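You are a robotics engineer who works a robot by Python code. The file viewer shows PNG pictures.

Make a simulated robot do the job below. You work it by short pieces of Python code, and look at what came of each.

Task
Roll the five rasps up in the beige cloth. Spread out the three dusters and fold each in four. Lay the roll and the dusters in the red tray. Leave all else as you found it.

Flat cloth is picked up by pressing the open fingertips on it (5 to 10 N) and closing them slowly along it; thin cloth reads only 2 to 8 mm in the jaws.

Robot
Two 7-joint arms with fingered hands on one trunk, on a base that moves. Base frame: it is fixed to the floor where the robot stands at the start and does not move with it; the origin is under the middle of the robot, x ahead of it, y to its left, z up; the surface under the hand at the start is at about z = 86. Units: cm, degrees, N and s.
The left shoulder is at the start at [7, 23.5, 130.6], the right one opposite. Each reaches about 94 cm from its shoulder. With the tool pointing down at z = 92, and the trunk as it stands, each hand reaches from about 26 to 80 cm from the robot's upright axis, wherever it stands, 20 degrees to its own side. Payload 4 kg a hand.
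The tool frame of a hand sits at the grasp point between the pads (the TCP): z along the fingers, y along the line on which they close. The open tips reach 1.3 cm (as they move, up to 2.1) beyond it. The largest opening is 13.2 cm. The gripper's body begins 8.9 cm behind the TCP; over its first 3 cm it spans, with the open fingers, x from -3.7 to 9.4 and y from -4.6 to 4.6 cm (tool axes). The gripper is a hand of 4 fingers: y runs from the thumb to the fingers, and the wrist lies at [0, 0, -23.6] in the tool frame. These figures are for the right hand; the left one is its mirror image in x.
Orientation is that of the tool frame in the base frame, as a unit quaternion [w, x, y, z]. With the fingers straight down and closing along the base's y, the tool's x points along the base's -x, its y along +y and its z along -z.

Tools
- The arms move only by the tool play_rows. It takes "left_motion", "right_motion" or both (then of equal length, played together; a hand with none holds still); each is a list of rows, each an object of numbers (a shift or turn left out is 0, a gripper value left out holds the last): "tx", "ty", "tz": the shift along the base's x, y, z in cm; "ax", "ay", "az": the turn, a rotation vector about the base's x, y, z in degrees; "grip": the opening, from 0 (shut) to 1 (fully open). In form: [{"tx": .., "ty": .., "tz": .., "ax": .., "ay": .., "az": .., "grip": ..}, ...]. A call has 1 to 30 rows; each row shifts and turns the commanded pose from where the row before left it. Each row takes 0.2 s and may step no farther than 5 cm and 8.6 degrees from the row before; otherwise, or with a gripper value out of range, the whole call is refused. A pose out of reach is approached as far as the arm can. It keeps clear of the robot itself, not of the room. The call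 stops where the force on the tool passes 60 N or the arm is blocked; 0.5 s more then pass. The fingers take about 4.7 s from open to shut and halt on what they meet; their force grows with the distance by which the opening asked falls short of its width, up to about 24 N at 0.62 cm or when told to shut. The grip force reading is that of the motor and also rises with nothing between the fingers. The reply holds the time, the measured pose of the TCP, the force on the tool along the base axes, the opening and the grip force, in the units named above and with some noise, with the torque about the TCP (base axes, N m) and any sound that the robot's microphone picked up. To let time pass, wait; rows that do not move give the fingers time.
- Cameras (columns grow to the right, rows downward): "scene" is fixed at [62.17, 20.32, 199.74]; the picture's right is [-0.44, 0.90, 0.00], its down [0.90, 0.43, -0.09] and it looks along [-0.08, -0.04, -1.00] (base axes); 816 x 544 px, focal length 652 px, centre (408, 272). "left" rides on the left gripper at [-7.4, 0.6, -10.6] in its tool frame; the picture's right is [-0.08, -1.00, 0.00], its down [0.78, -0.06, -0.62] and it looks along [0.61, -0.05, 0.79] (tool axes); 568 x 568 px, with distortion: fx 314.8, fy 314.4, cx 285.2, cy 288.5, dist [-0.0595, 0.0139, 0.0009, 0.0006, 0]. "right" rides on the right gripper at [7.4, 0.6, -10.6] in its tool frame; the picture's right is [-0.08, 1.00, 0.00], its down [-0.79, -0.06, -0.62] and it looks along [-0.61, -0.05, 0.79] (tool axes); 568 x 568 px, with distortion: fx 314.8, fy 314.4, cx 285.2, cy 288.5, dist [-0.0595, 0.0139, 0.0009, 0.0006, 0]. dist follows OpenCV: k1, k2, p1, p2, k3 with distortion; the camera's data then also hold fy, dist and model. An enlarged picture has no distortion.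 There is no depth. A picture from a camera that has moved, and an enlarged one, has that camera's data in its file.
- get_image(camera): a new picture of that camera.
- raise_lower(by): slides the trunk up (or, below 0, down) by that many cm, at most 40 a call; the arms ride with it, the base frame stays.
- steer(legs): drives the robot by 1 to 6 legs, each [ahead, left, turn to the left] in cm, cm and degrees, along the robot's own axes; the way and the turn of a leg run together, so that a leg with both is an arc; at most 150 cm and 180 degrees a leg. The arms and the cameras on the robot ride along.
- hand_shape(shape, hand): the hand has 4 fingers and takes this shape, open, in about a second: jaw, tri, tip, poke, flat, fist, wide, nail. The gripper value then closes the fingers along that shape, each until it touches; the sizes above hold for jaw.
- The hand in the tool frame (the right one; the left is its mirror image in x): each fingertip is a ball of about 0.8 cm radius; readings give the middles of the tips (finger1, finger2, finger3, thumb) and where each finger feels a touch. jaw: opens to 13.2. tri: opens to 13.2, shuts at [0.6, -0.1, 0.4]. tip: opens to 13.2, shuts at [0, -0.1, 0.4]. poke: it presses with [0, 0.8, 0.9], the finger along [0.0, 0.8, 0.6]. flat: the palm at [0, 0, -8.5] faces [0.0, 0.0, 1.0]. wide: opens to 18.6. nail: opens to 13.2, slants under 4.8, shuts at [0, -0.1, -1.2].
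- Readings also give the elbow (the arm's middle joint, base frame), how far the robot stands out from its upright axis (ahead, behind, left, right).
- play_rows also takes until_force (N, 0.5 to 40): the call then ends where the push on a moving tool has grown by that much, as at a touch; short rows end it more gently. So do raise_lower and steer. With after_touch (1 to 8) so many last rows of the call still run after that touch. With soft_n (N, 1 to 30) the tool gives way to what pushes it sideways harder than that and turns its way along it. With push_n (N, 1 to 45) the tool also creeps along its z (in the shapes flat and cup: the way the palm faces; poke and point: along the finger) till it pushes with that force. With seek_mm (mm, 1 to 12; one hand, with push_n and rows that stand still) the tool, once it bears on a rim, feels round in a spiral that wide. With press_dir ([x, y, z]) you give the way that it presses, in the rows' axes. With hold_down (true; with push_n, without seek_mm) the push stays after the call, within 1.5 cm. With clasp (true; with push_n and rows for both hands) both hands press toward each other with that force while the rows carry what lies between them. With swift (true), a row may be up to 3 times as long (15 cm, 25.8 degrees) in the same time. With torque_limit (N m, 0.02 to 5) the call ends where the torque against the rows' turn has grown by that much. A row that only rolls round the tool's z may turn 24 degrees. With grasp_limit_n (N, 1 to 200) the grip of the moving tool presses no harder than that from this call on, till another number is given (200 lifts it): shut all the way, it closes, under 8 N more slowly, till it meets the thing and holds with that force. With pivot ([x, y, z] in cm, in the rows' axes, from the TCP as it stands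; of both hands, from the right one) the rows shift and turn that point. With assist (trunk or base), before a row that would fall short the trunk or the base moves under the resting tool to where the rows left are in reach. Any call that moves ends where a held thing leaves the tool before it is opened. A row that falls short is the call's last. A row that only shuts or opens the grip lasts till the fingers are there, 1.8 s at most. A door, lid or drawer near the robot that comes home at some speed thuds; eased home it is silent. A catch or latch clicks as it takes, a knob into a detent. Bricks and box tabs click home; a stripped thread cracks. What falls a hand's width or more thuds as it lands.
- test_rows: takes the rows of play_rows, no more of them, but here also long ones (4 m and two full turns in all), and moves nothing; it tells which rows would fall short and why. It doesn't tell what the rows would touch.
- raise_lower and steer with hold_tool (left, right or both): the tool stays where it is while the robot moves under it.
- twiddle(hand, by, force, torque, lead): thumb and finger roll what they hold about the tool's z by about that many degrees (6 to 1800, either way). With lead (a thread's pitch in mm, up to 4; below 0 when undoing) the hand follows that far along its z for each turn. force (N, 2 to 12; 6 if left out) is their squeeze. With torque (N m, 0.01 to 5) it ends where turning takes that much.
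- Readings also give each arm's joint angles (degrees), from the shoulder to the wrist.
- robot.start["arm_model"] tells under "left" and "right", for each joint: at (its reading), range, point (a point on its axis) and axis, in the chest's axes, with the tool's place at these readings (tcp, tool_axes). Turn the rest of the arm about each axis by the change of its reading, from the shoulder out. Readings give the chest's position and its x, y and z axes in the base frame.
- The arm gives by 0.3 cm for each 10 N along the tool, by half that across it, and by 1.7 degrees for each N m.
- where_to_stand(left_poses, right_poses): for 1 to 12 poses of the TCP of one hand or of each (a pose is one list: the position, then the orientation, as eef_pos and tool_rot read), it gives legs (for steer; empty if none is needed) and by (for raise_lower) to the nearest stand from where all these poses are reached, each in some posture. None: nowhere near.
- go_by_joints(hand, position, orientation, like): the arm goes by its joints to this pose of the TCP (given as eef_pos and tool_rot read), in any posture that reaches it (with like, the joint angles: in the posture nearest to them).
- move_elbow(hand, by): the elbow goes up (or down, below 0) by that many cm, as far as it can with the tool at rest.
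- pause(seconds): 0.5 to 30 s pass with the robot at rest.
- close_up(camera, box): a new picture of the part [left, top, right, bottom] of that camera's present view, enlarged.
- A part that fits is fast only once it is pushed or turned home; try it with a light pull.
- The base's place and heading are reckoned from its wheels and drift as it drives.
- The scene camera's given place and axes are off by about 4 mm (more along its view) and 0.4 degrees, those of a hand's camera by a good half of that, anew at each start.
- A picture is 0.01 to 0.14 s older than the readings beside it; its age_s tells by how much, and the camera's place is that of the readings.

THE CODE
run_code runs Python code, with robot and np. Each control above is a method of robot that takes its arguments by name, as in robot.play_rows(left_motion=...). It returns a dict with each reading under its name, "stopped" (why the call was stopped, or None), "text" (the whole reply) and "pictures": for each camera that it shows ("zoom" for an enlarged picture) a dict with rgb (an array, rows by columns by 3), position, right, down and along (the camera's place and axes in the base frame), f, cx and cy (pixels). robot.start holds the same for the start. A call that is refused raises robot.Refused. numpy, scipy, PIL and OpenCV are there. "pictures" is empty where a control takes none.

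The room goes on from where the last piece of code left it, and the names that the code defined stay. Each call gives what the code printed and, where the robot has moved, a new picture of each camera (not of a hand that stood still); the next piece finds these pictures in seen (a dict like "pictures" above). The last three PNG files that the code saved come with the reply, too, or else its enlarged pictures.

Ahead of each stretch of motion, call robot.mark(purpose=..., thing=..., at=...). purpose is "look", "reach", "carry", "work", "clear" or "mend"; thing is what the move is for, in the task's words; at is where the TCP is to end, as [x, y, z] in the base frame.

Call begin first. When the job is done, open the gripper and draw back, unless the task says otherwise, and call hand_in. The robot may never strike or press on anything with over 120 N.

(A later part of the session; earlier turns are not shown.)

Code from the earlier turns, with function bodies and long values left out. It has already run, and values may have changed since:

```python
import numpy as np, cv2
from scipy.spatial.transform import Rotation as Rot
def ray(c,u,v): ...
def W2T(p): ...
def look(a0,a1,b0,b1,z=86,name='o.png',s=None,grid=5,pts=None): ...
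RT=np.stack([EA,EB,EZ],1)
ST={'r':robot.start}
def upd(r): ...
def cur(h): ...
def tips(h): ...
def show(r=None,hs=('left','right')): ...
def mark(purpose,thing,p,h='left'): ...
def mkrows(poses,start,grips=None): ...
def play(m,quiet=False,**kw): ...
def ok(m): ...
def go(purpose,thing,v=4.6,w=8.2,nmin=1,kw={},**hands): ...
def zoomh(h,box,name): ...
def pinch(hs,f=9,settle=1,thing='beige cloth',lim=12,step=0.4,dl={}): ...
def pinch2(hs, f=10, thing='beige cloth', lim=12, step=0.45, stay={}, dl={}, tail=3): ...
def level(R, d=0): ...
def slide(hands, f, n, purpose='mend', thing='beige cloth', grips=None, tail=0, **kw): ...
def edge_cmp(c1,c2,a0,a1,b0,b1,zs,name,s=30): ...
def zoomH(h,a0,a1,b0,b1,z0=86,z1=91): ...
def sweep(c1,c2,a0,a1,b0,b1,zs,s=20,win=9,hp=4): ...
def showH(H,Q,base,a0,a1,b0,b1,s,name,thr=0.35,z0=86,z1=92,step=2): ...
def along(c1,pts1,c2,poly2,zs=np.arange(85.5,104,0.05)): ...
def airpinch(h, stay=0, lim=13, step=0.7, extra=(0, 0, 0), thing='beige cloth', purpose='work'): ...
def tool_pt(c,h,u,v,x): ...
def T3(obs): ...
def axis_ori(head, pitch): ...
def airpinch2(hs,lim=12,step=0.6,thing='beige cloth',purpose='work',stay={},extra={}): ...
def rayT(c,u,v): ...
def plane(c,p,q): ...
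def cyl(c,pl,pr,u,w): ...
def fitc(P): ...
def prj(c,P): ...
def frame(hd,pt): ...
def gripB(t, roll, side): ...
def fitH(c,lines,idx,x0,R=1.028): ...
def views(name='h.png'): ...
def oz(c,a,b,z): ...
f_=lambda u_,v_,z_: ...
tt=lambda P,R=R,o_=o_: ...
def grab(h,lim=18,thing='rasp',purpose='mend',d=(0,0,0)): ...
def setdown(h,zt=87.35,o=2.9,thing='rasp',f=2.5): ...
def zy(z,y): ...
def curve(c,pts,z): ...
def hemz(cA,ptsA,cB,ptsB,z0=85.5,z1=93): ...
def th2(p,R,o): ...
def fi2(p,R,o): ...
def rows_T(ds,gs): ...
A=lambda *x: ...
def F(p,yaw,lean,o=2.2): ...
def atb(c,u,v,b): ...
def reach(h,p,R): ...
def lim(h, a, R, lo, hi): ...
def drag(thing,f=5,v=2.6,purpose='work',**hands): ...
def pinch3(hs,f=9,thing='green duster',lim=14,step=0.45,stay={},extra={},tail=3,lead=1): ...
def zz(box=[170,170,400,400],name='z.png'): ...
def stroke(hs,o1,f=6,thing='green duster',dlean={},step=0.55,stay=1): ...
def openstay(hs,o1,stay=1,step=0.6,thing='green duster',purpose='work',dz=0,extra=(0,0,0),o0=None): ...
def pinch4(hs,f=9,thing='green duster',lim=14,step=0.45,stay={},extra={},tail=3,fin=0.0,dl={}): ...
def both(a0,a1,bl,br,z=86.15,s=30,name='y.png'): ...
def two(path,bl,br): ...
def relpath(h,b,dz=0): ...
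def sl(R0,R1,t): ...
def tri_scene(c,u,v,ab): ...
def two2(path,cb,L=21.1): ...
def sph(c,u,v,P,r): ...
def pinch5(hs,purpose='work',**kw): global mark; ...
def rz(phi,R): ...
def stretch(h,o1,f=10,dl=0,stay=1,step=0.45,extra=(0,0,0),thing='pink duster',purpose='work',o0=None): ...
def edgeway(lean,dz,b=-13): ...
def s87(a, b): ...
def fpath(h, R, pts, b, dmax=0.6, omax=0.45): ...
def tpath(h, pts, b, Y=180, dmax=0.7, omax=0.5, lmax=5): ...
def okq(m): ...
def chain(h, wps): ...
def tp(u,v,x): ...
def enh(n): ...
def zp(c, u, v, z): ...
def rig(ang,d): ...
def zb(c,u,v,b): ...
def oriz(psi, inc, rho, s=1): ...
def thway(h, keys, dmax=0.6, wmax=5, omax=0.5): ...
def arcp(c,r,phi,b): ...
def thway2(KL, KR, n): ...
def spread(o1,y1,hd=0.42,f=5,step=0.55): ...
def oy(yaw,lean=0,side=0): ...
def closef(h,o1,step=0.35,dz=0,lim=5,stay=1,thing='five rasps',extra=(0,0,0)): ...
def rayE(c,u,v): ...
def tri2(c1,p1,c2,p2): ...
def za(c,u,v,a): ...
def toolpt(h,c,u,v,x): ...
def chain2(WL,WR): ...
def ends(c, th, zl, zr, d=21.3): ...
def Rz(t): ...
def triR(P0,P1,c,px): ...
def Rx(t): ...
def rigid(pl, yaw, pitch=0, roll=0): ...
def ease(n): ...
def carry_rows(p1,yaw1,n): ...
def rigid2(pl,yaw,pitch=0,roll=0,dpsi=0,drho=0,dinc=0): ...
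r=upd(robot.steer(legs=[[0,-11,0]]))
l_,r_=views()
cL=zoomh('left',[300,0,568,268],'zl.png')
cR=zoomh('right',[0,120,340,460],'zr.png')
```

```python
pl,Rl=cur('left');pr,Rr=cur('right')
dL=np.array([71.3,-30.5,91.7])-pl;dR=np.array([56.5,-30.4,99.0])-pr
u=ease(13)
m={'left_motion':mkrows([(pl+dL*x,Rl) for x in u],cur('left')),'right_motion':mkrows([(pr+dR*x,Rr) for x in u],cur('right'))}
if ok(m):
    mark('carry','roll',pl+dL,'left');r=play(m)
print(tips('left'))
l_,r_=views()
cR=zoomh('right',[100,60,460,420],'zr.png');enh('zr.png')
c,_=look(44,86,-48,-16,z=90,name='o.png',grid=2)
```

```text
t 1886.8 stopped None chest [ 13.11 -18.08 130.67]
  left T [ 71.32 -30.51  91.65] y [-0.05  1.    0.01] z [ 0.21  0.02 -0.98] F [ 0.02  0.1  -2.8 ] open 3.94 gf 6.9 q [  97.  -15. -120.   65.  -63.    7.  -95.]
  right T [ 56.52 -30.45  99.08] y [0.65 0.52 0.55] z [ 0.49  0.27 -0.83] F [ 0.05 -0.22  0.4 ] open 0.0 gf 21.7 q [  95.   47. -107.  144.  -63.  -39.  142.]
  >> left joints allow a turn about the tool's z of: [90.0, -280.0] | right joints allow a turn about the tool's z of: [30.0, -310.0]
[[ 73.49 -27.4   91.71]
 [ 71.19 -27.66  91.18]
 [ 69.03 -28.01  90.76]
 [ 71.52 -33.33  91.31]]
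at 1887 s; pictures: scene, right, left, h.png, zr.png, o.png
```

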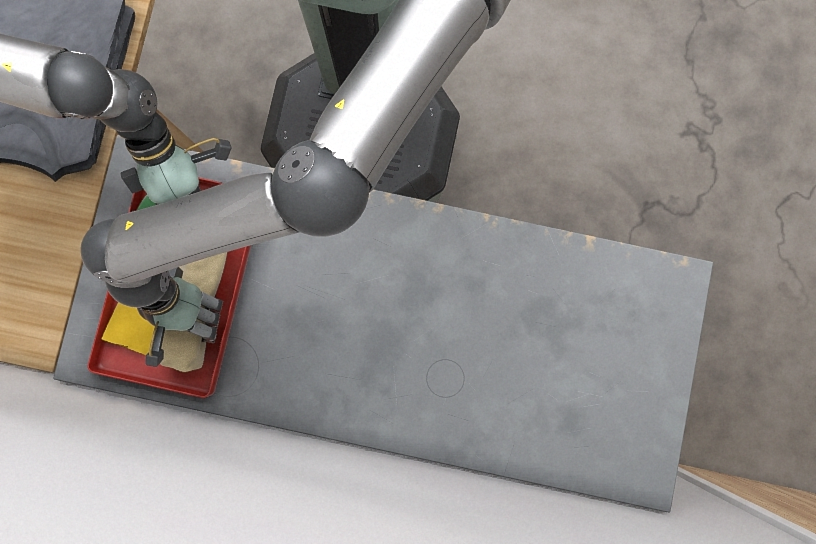

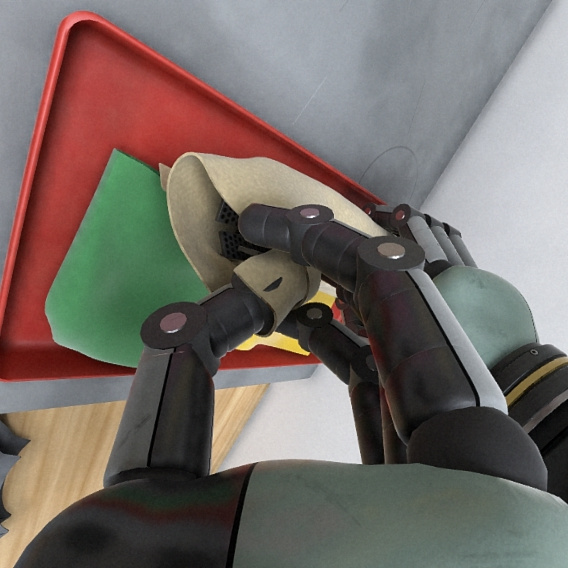

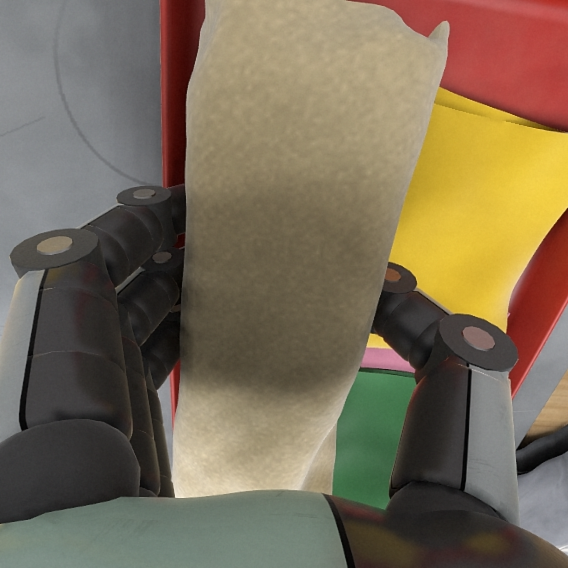

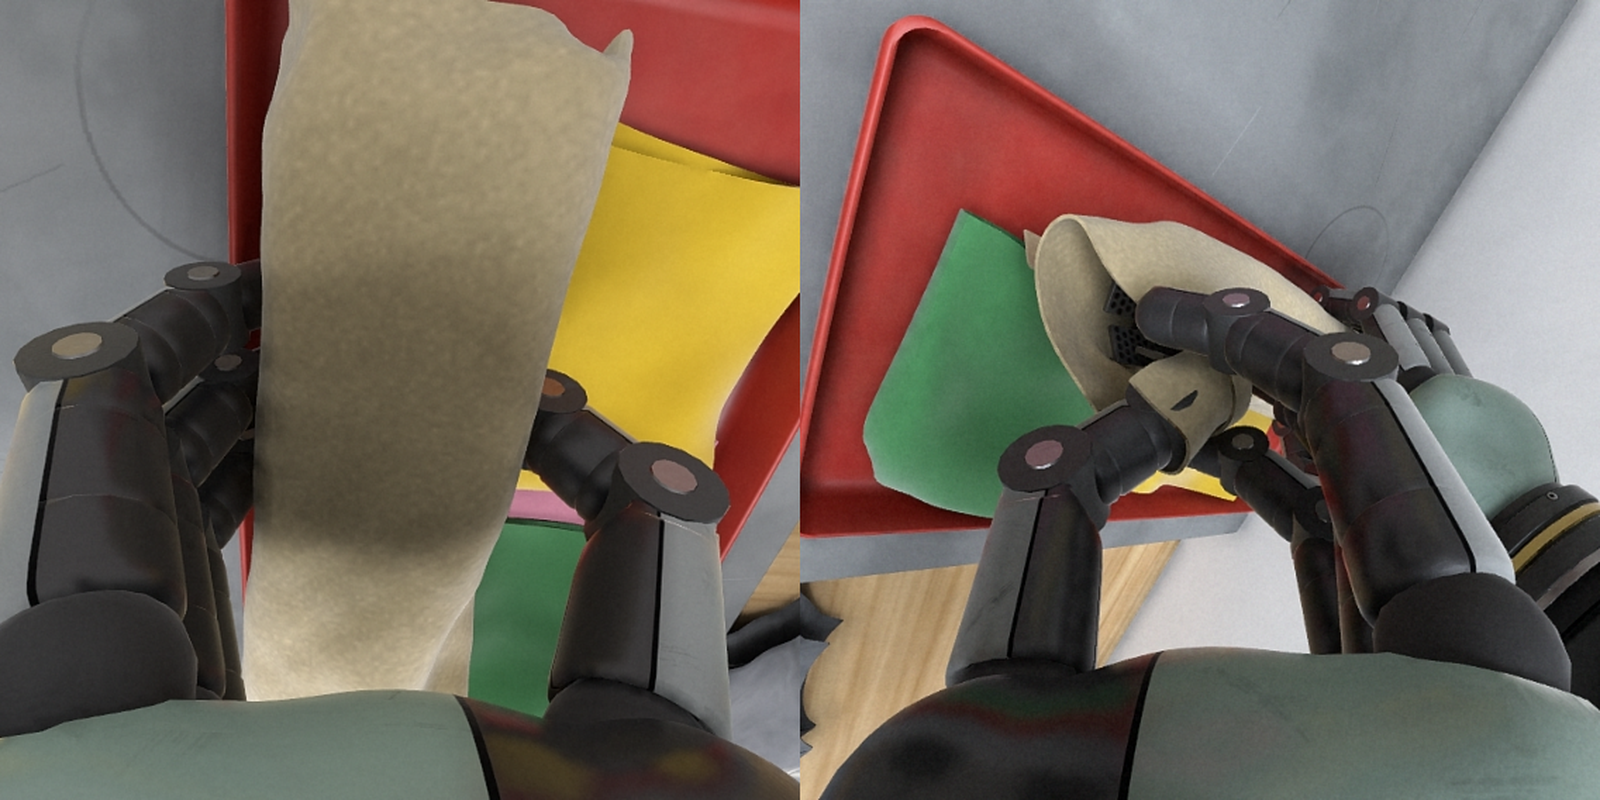

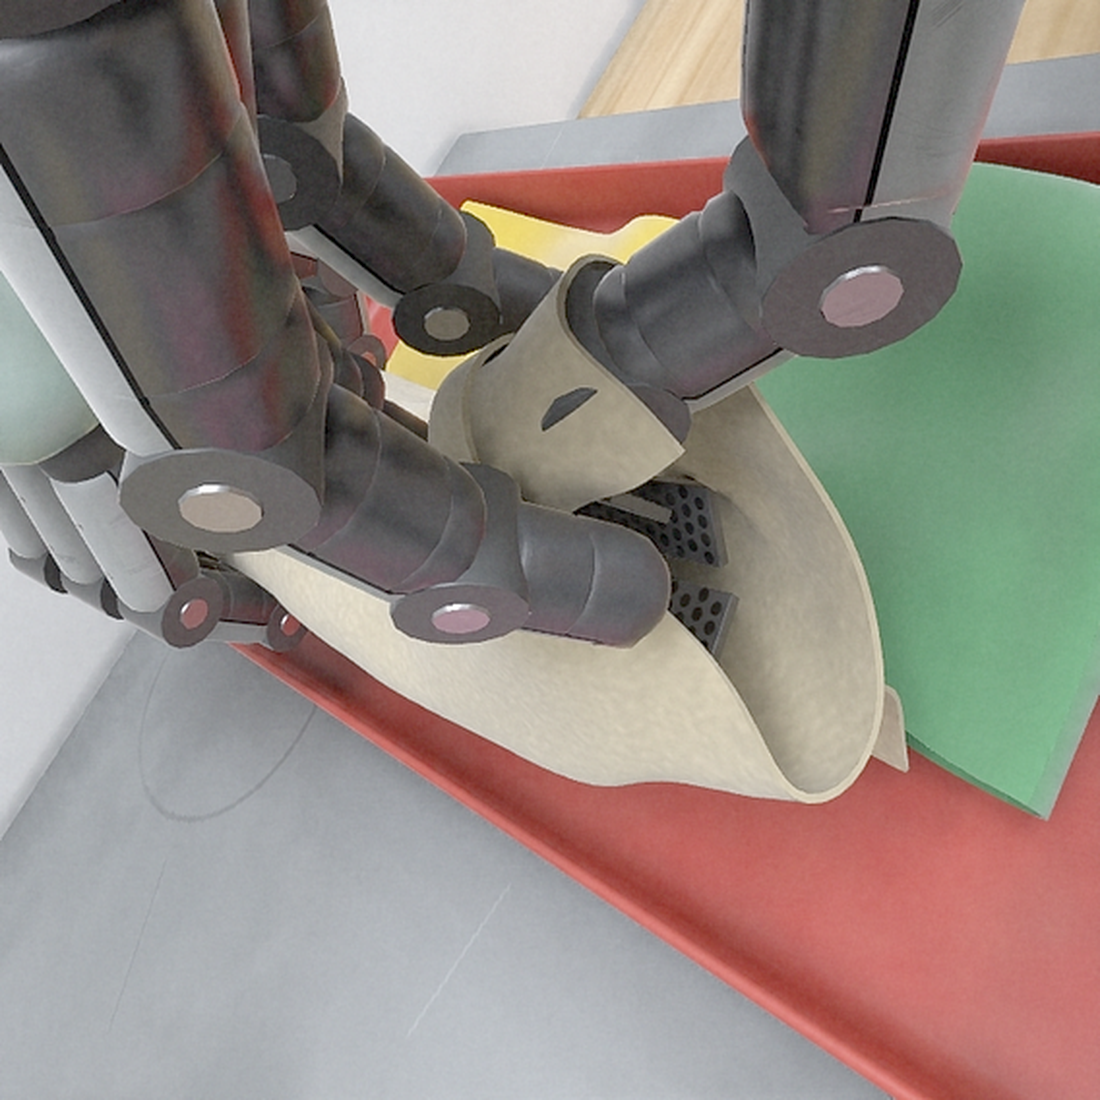

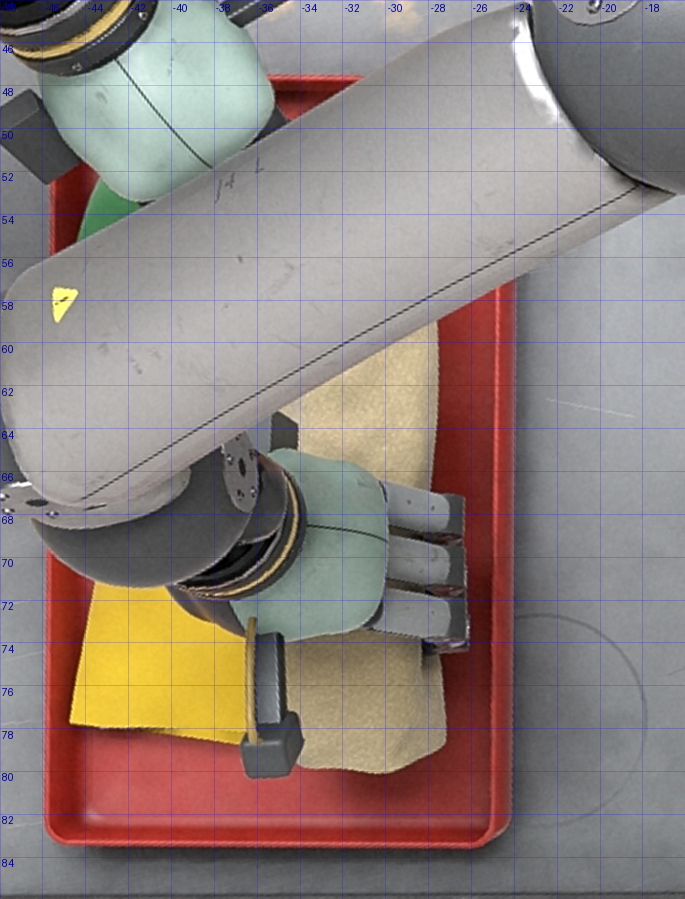

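```python
cR=zoomh('right',[215,200,355,340],'zr.png');enh('zr.png')
print(ST['r']['right_fingertips'],ST['r']['left_wrist_torque'],ST['r']['left_force'])
```

```text
[[2.27, -1.04, -0.11], [-0.03, 1.26, 0.89], [-2.27, -0.88, -0.03], [-0.03, 0.11, 0.0]] [-0.02, 0.04, 0.01] [0.0, 0.1, -2.8]
at 1887 s; pictures: zr.png
```

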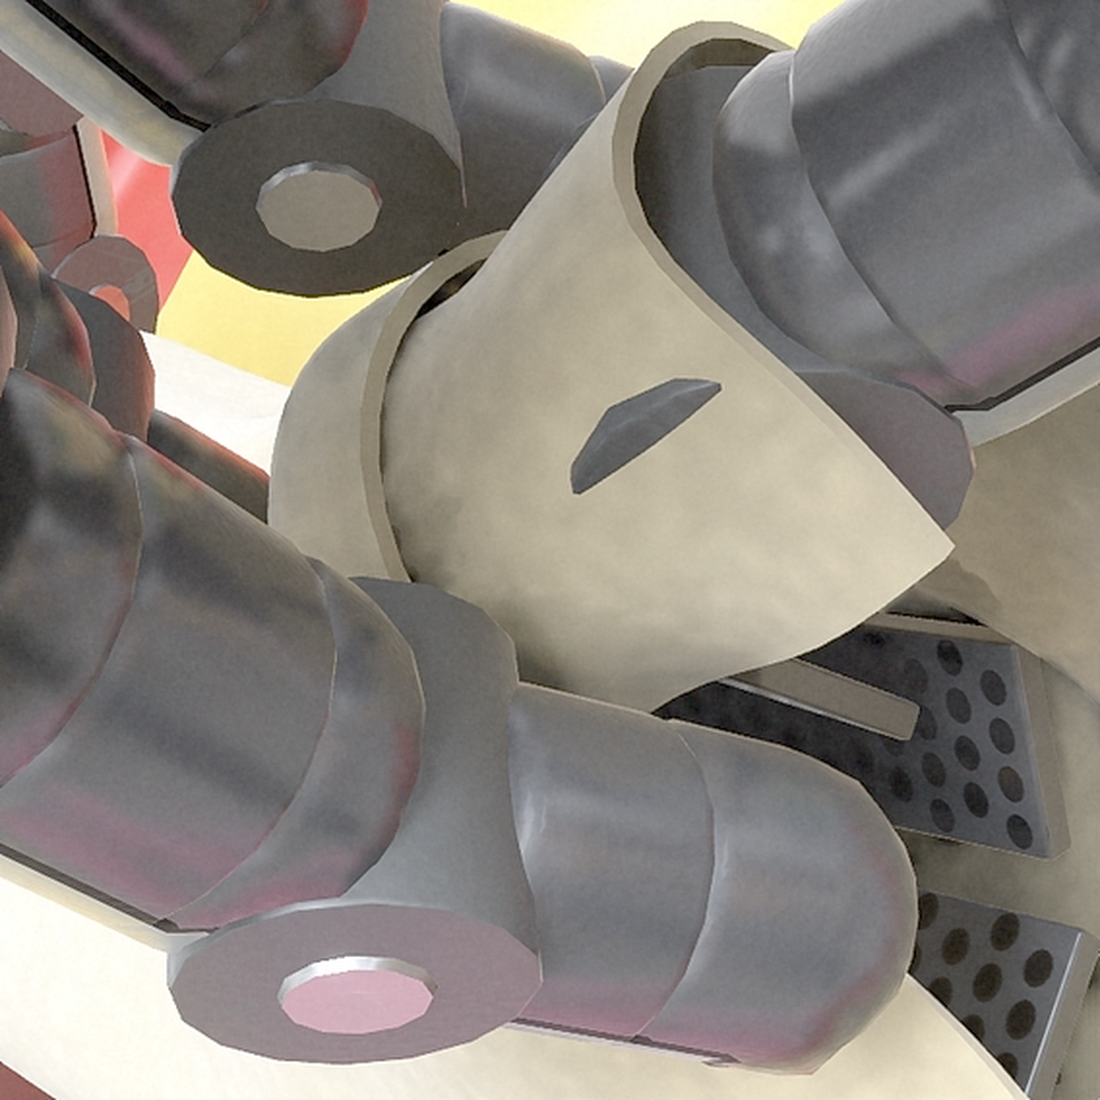

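```python
def Ry(t): return Rot.from_euler('y',t,degrees=True).as_matrix()
pl,Rl=cur('left');pr,Rr=cur('right')
eL=np.array([71.3,-30.8,88.5]);eR=np.array([56.8,-30.6,97.45])
n=9;u=np.cumsum([1,1.4,1.5,1.4,1.2,1,0.8,0.6,0.4]);u=u/u[-1]
PL=[(np.r_[(pl+(eL-pl)*min(1,2*x))[:2],(pl+(eL-pl)*x)[2]],Ry(7.5*x)@Rl) for x in u];PR=[(pr+(eR-pr)*x,Rr) for x in u]
m={'left_motion':mkrows(PL,cur('left'))+[{},{}],'right_motion':mkrows(PR,cur('right'))+[{},{}]}
if ok(m):
    mark('carry','roll',eL,'left');r=play(m,until_force=5)
print(tips('left'))
l_,r_=views()
c,_=look(44,86,-48,-16,z=89,name='o.png',grid=2)
```

```text
t 1889.1 stopped None chest [ 13.12 -18.11 130.8 ]
  left T [ 71.31 -30.82  88.52] y [-0.04  1.    0.02] z [ 0.08  0.02 -1.  ] F [-0.1   0.02 -2.3 ] open 3.94 gf 6.9 q [  91.  -19. -122.   50.  -65.   15. -104.]
  right T [ 56.81 -30.59  97.43] y [0.65 0.52 0.55] z [ 0.49  0.27 -0.83] F [ 0.07 -0.12  0.  ] open 0.0 gf 22.0 q [  92.   48. -108.  142.  -60.  -42.  137.]
  >> left_mean force: [-0.29, 0.14, -2.12] | right_mean force: [0.16, -0.57, 0.07] | left joints allow a turn about the tool's z of: [80.0, -300.0] | right joints allow a turn about the tool's z of: [30.0, -310.0]
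[[ 73.49 -27.72  88.3 ]
 [ 71.14 -27.96  88.07]
 [ 68.94 -28.31  87.93]
 [ 71.46 -33.64  88.15]]
at 1889 s; pictures: scene, right, left, h.png, o.png
```

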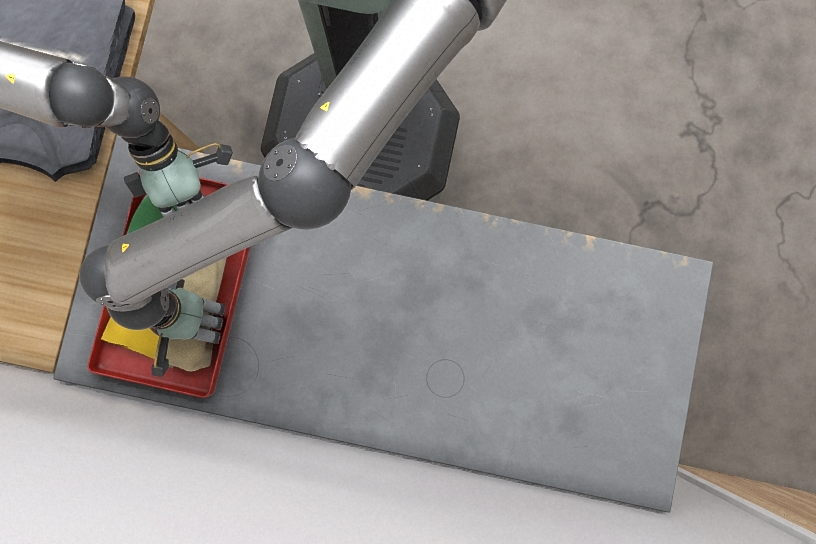

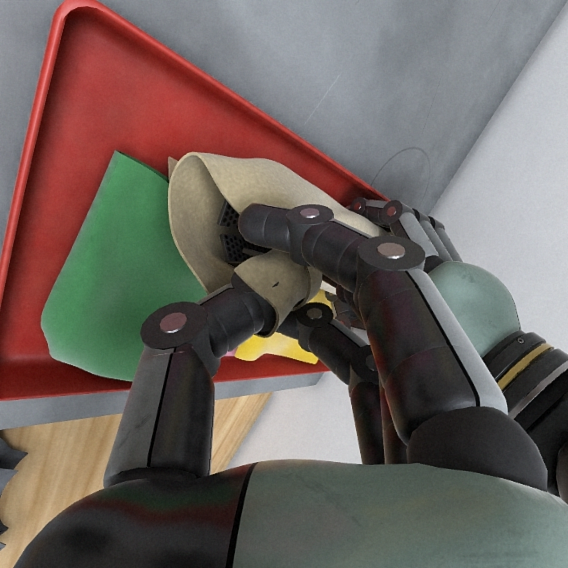

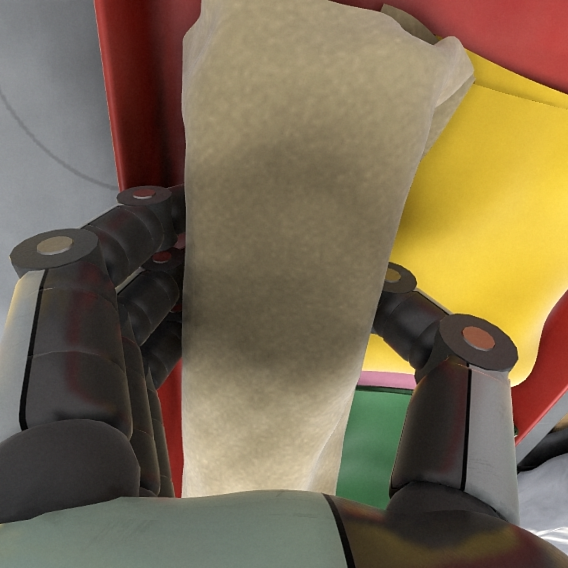

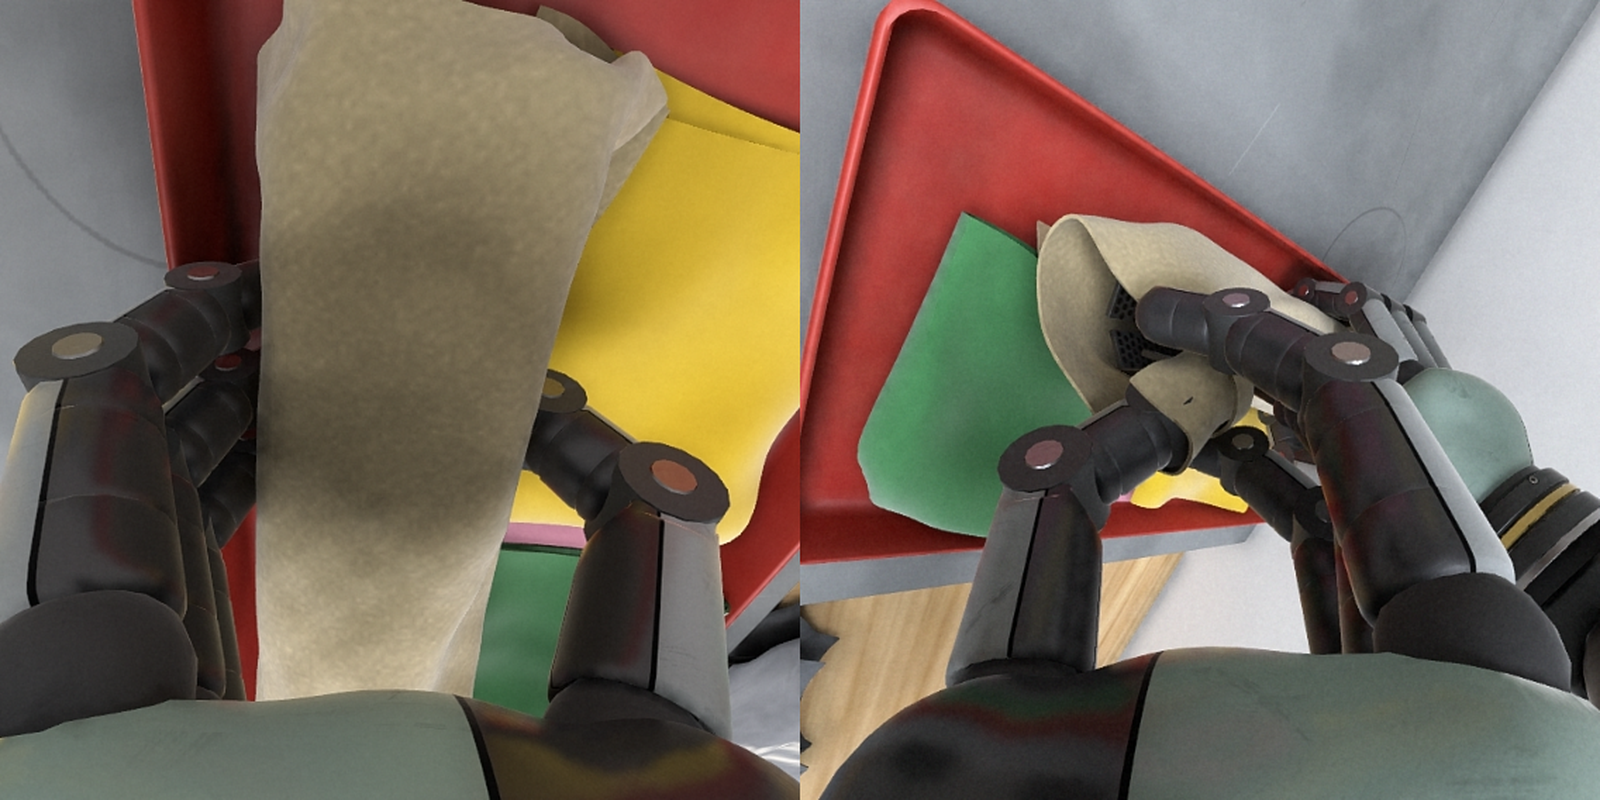

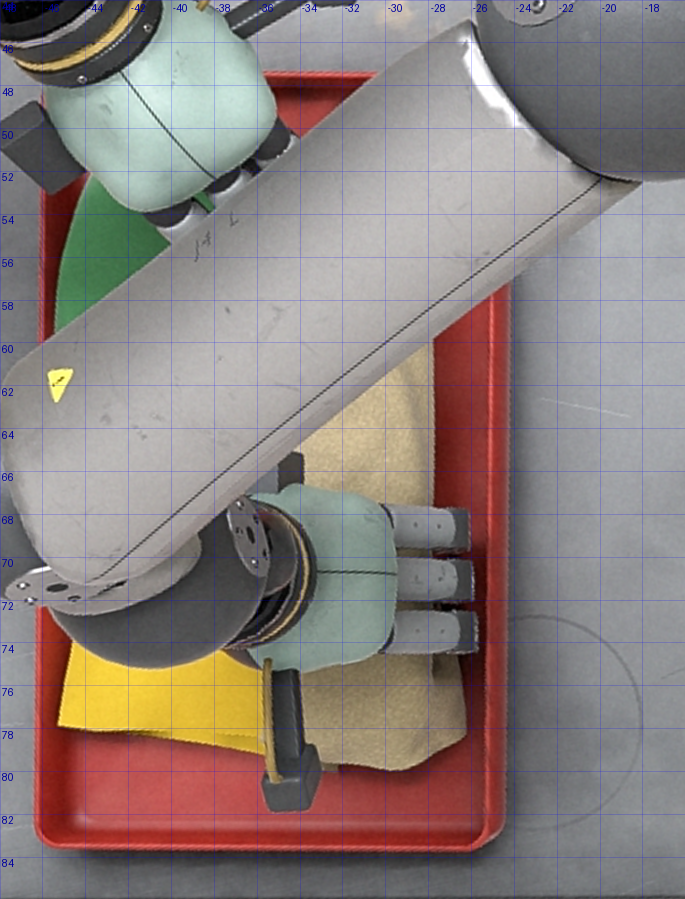

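```python
pl,Rl=cur('left')
keys=[(-30.85,88.25,4.0),(-31.1,88.35,5.15),(-31.5,88.75,6.7)]
poses=[];g=[];b0,z0,o0=pl[1],pl[2],3.94
for (b1,z1,o1),n in zip(keys,(2,5,6)):
    for i in range(1,n+1):
        x=i/n;poses.append((np.array([pl[0],b0+(b1-b0)*x,z0+(z1-z0)*x]),Rl));g.append(o0+(o1-o0)*x if o1>4.1 else None)
    b0,z0,o0=b1,z1,o1
g=[None if x is None else max(x,4.3) for x in g]
rows=mkrows(poses,cur('left'),g)+[{},{}]
mark('carry','roll',poses[-1][0],'left');r=upd(robot.play_rows(left_motion=rows));show(r)
print(tips('left'))
l_,r_=views()
c,_=look(44,86,-48,-16,z=89,name='o.png',grid=2)
```

```text
t 1892.8 stopped None chest [ 13.08 -18.13 130.8 ]
  left T [ 71.37 -31.48  88.73] y [-0.04  1.    0.02] z [ 0.08  0.02 -1.  ] F [-0.34  0.7  -0.1 ] open 6.7 gf 0.0 q [  91.  -21. -122.   48.  -65.   16. -105.]
  right T [ 56.79 -30.59  97.42] y [0.65 0.52 0.55] z [ 0.49  0.27 -0.83] F [-0.41 -0.42 -0.4 ] open 0.0 gf 21.7 q [  92.   48. -108.  142.  -60.  -42.  137.]
  >> left_mean force: [-0.42, 0.4, 0.0] | right_mean force: [-0.14, -0.64, -0.54] | left joints allow a turn about the tool's z of: [80.0, -310.0]
[[ 73.48 -27.02  88.53]
 [ 71.23 -27.38  88.33]
 [ 68.88 -27.52  88.13]
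 [ 71.6  -35.74  88.35]]
at 1893 s; pictures: scene, left, h.png, o.png
```

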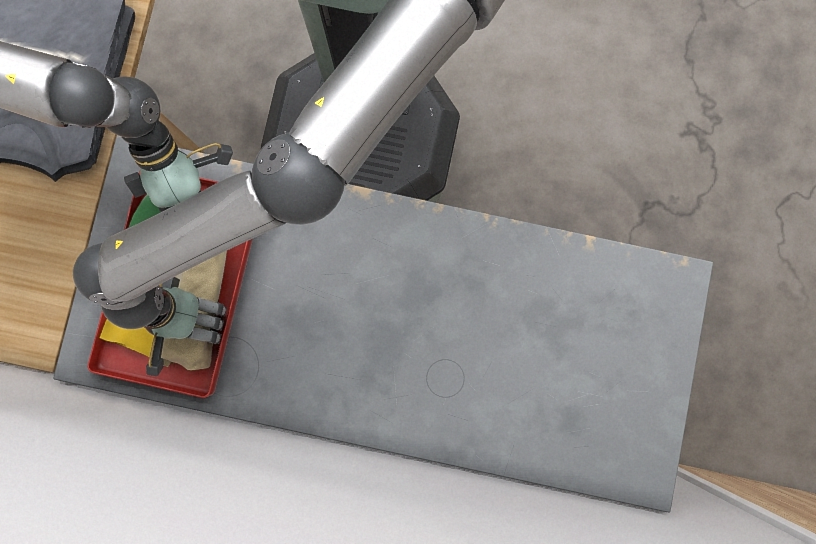

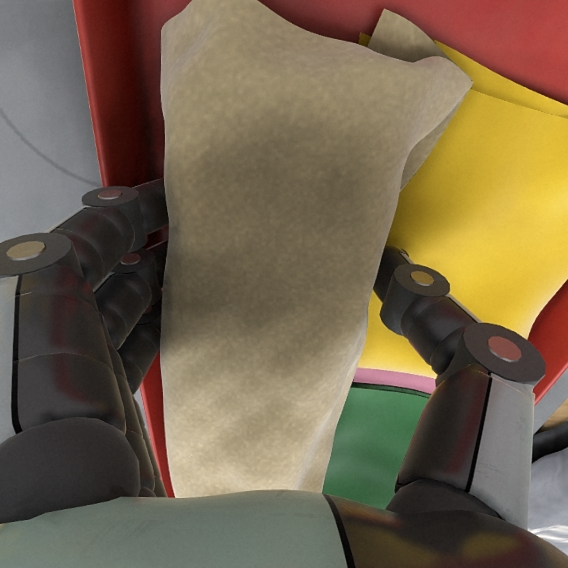

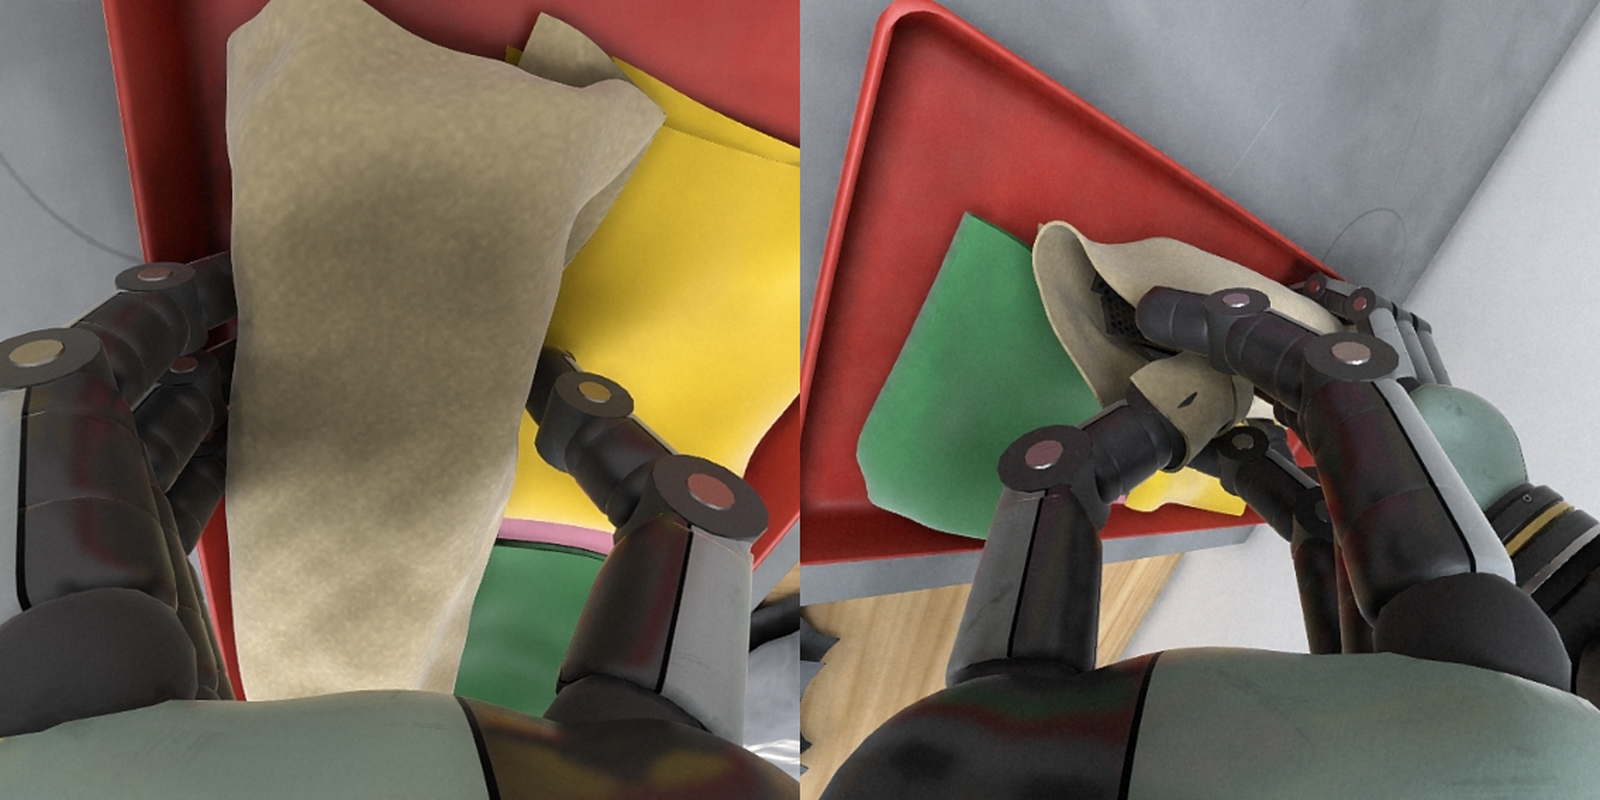

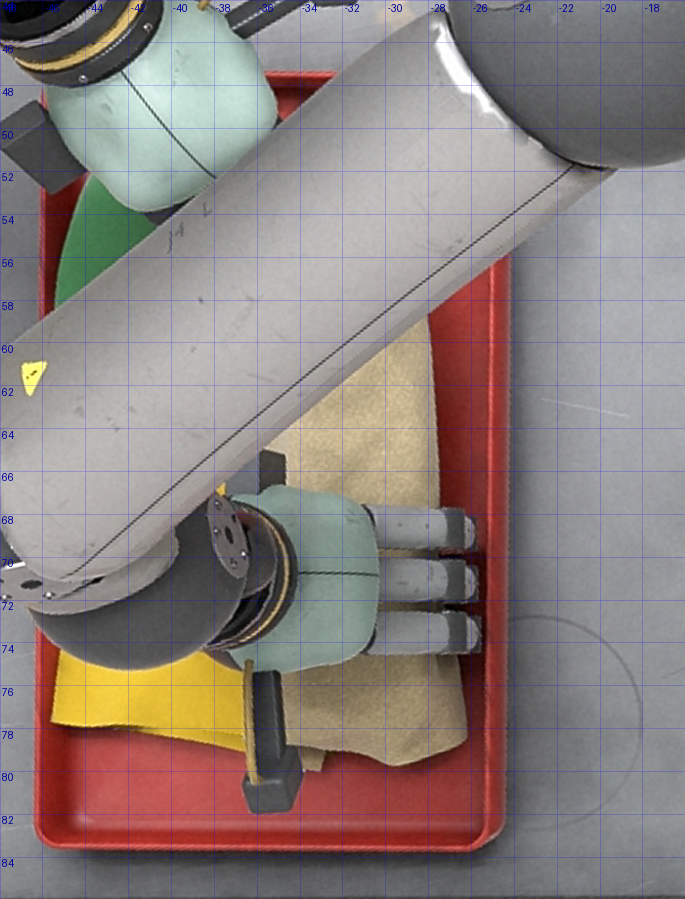

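```python
pl,Rl=cur('left');pr,Rr=cur('right')
keys=[(-31.5,89.55,7.9,0),(-31.33,90.4,8.85,0),(-31.13,91.4,9.45,-0.3),(-31.1,95.0,9.45,-2.0)]
poses=[];PR=[];g=[];b0,z0,o0,d0=pl[1],pl[2],6.7,0
for (b1,z1,o1,d1),n in zip(keys,(4,3,3,4)):
    for i in range(1,n+1):
        x=i/n;poses.append((np.array([pl[0],b0+(b1-b0)*x,z0+(z1-z0)*x]),Rl));g.append(o0+(o1-o0)*x);PR.append((pr+np.array([0,0,d0+(d1-d0)*x]),Rr))
    b0,z0,o0,d0=b1,z1,o1,d1
m={'left_motion':mkrows(poses,cur('left'),g),'right_motion':mkrows(PR,cur('right'))}
if ok(m):
    mark('clear','roll',poses[-1][0],'left');r=play(m)
print(tips('left'))
l_,r_=views()
c,_=look(44,86,-48,-16,z=89,name='o.png',grid=2)
```

```text
t 1896.0 stopped None chest [ 13.06 -18.13 130.8 ]
  left T [ 71.35 -31.2   95.01] y [-0.04  1.    0.02] z [ 0.08  0.02 -1.  ] F [-0.26 -0.24  0.2 ] open 9.4 gf 0.1 q [  98.  -18. -117.   54.  -69.   18. -103.]
  right T [ 56.74 -30.57  95.4 ] y [0.65 0.52 0.55] z [ 0.49  0.27 -0.83] F [-0.1   0.02 -0.1 ] open 0.0 gf 22.1 q [  88.   48. -108.  140.  -56.  -44.  132.]
  >> left joints allow a turn about the tool's z of: [80.0, -290.0] | right joints allow a turn about the tool's z of: [40.0, -310.0]
[[ 73.51 -25.67  94.71]
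 [ 71.18 -25.72  94.48]
 [ 68.85 -25.77  94.47]
 [ 71.64 -36.91  94.52]]
at 1897 s; pictures: scene, right, left, h.png, o.png
```

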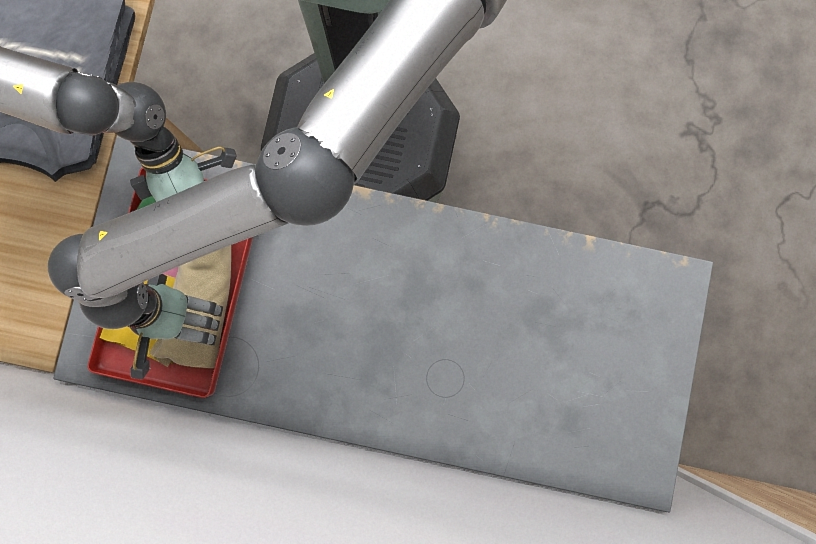

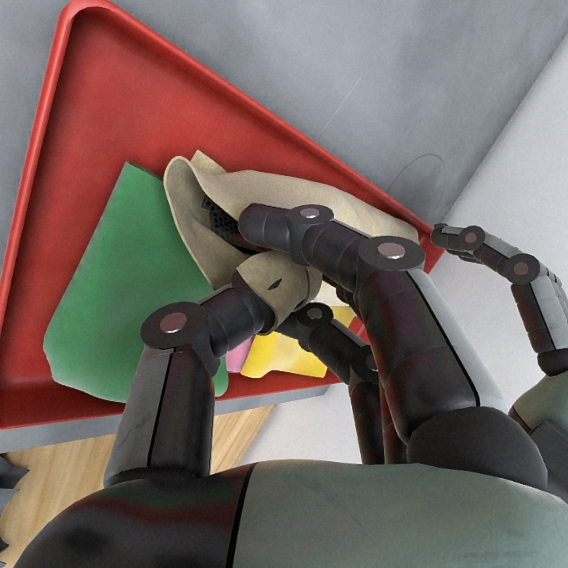

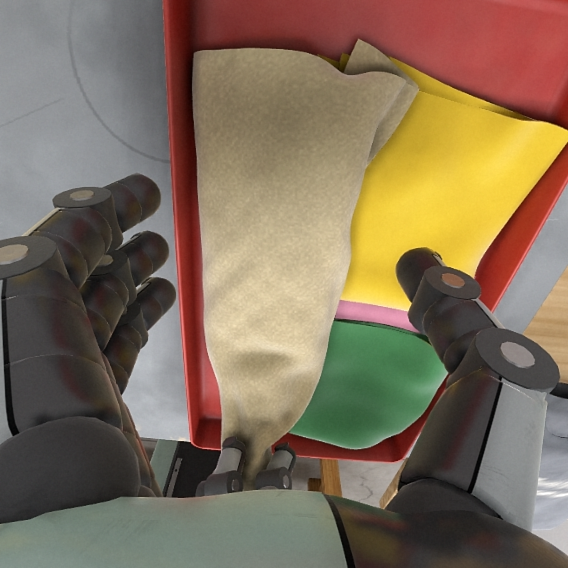

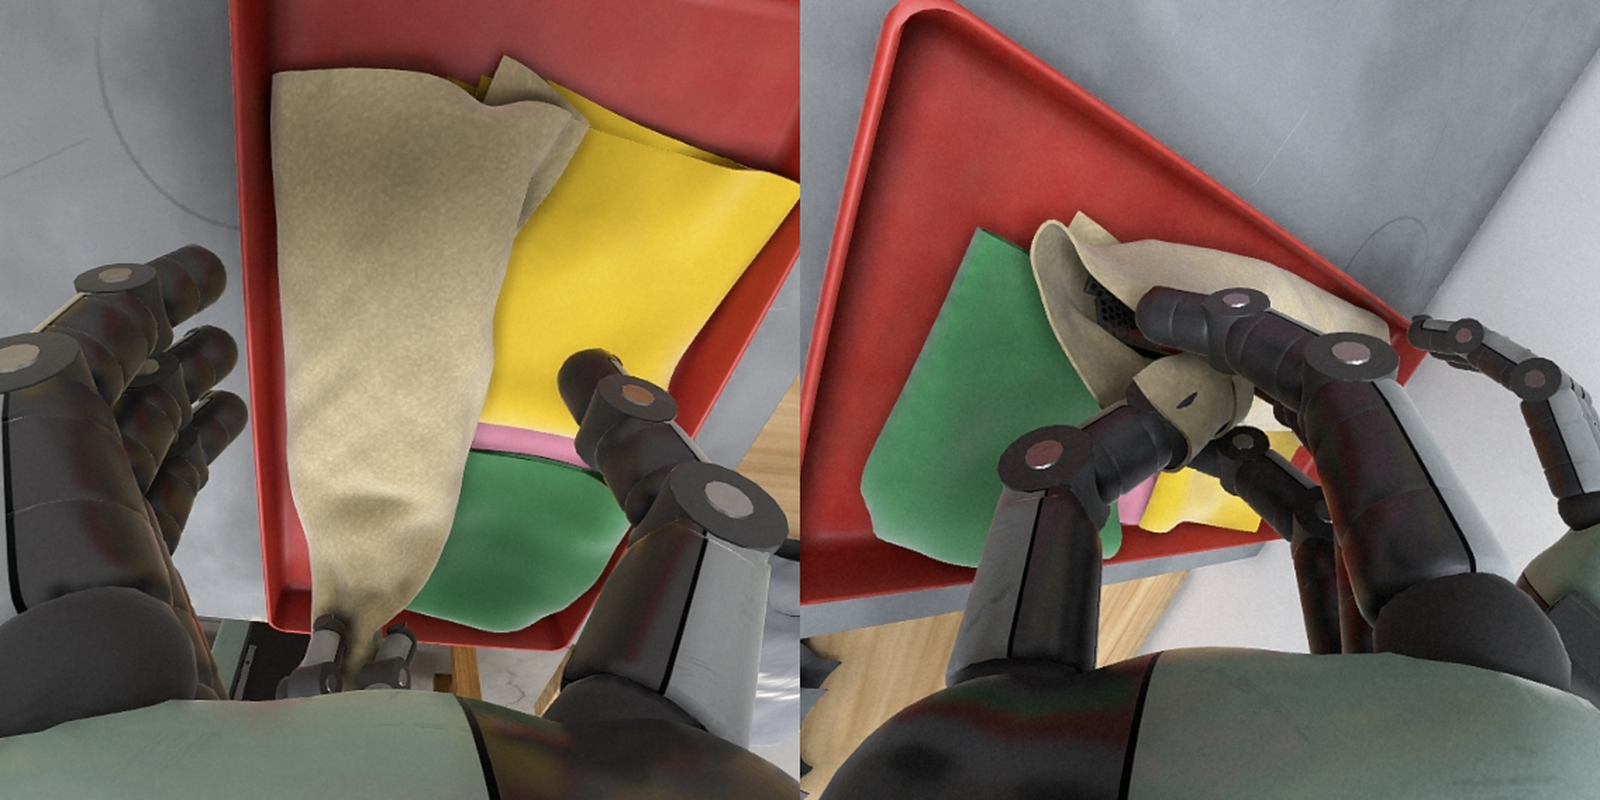

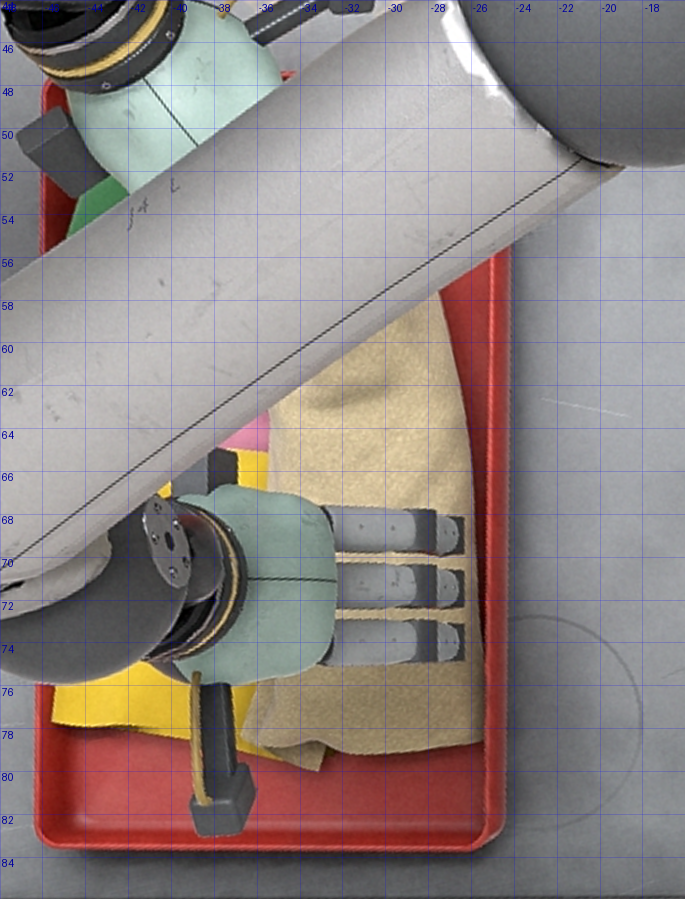

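```python
pl,Rl=cur('left');pr,Rr=cur('right')
Rr2=Rz(-85+24)@oriz(2,46,84,1)
r=go('carry','roll',v=1.6,w=5,right=[((56.8,-29.7,93.8),Rz(-85+25)@oriz(2,39,83,1),None),((57.1,-29.5,92.3),Rr2,None)],left=[((71.0,-27.5,99.5),Rl,None),((69.0,-12.0,101.0),Rz(15)@Rl,None)])
print(tips('right'))
l_,r_=views()
c,_=look(44,86,-48,-16,z=89,name='o.png',grid=2)
cR=zoomh('right',[110,110,440,440],'zr.png');enh('zr.png')
```

```text
t 1900.3 stopped None chest [ 13.02 -18.   130.87]
  right T [ 57.19 -29.51  92.39] y [0.57 0.41 0.71] z [ 0.64  0.33 -0.7 ] F [-0.09 -0.39  0.5 ] open 0.0 gf 22.1 q [  70.   57. -116.  138.   -1.  -59.   81.]
  left T [ 69.   -11.94 101.07] y [-0.3   0.95  0.02] z [ 0.08  0.04 -1.  ] F [-0.51  0.02  0.3 ] open 9.4 gf 0.0 q [ 110.   15. -116.   94.  -69.   13.  -85.]
  >> left joints allow a turn about the tool's z of: [100.0, -260.0] | right joints allow a turn about the tool's z of: [100.0, -260.0]
[[ 55.35 -28.03  91.56]
 [ 58.59 -28.69  92.75]
 [ 57.85 -31.81  91.94]
 [ 57.27 -29.49  92.47]]
at 1900 s; pictures: scene, right, left, h.png, o.png, zr.png
```

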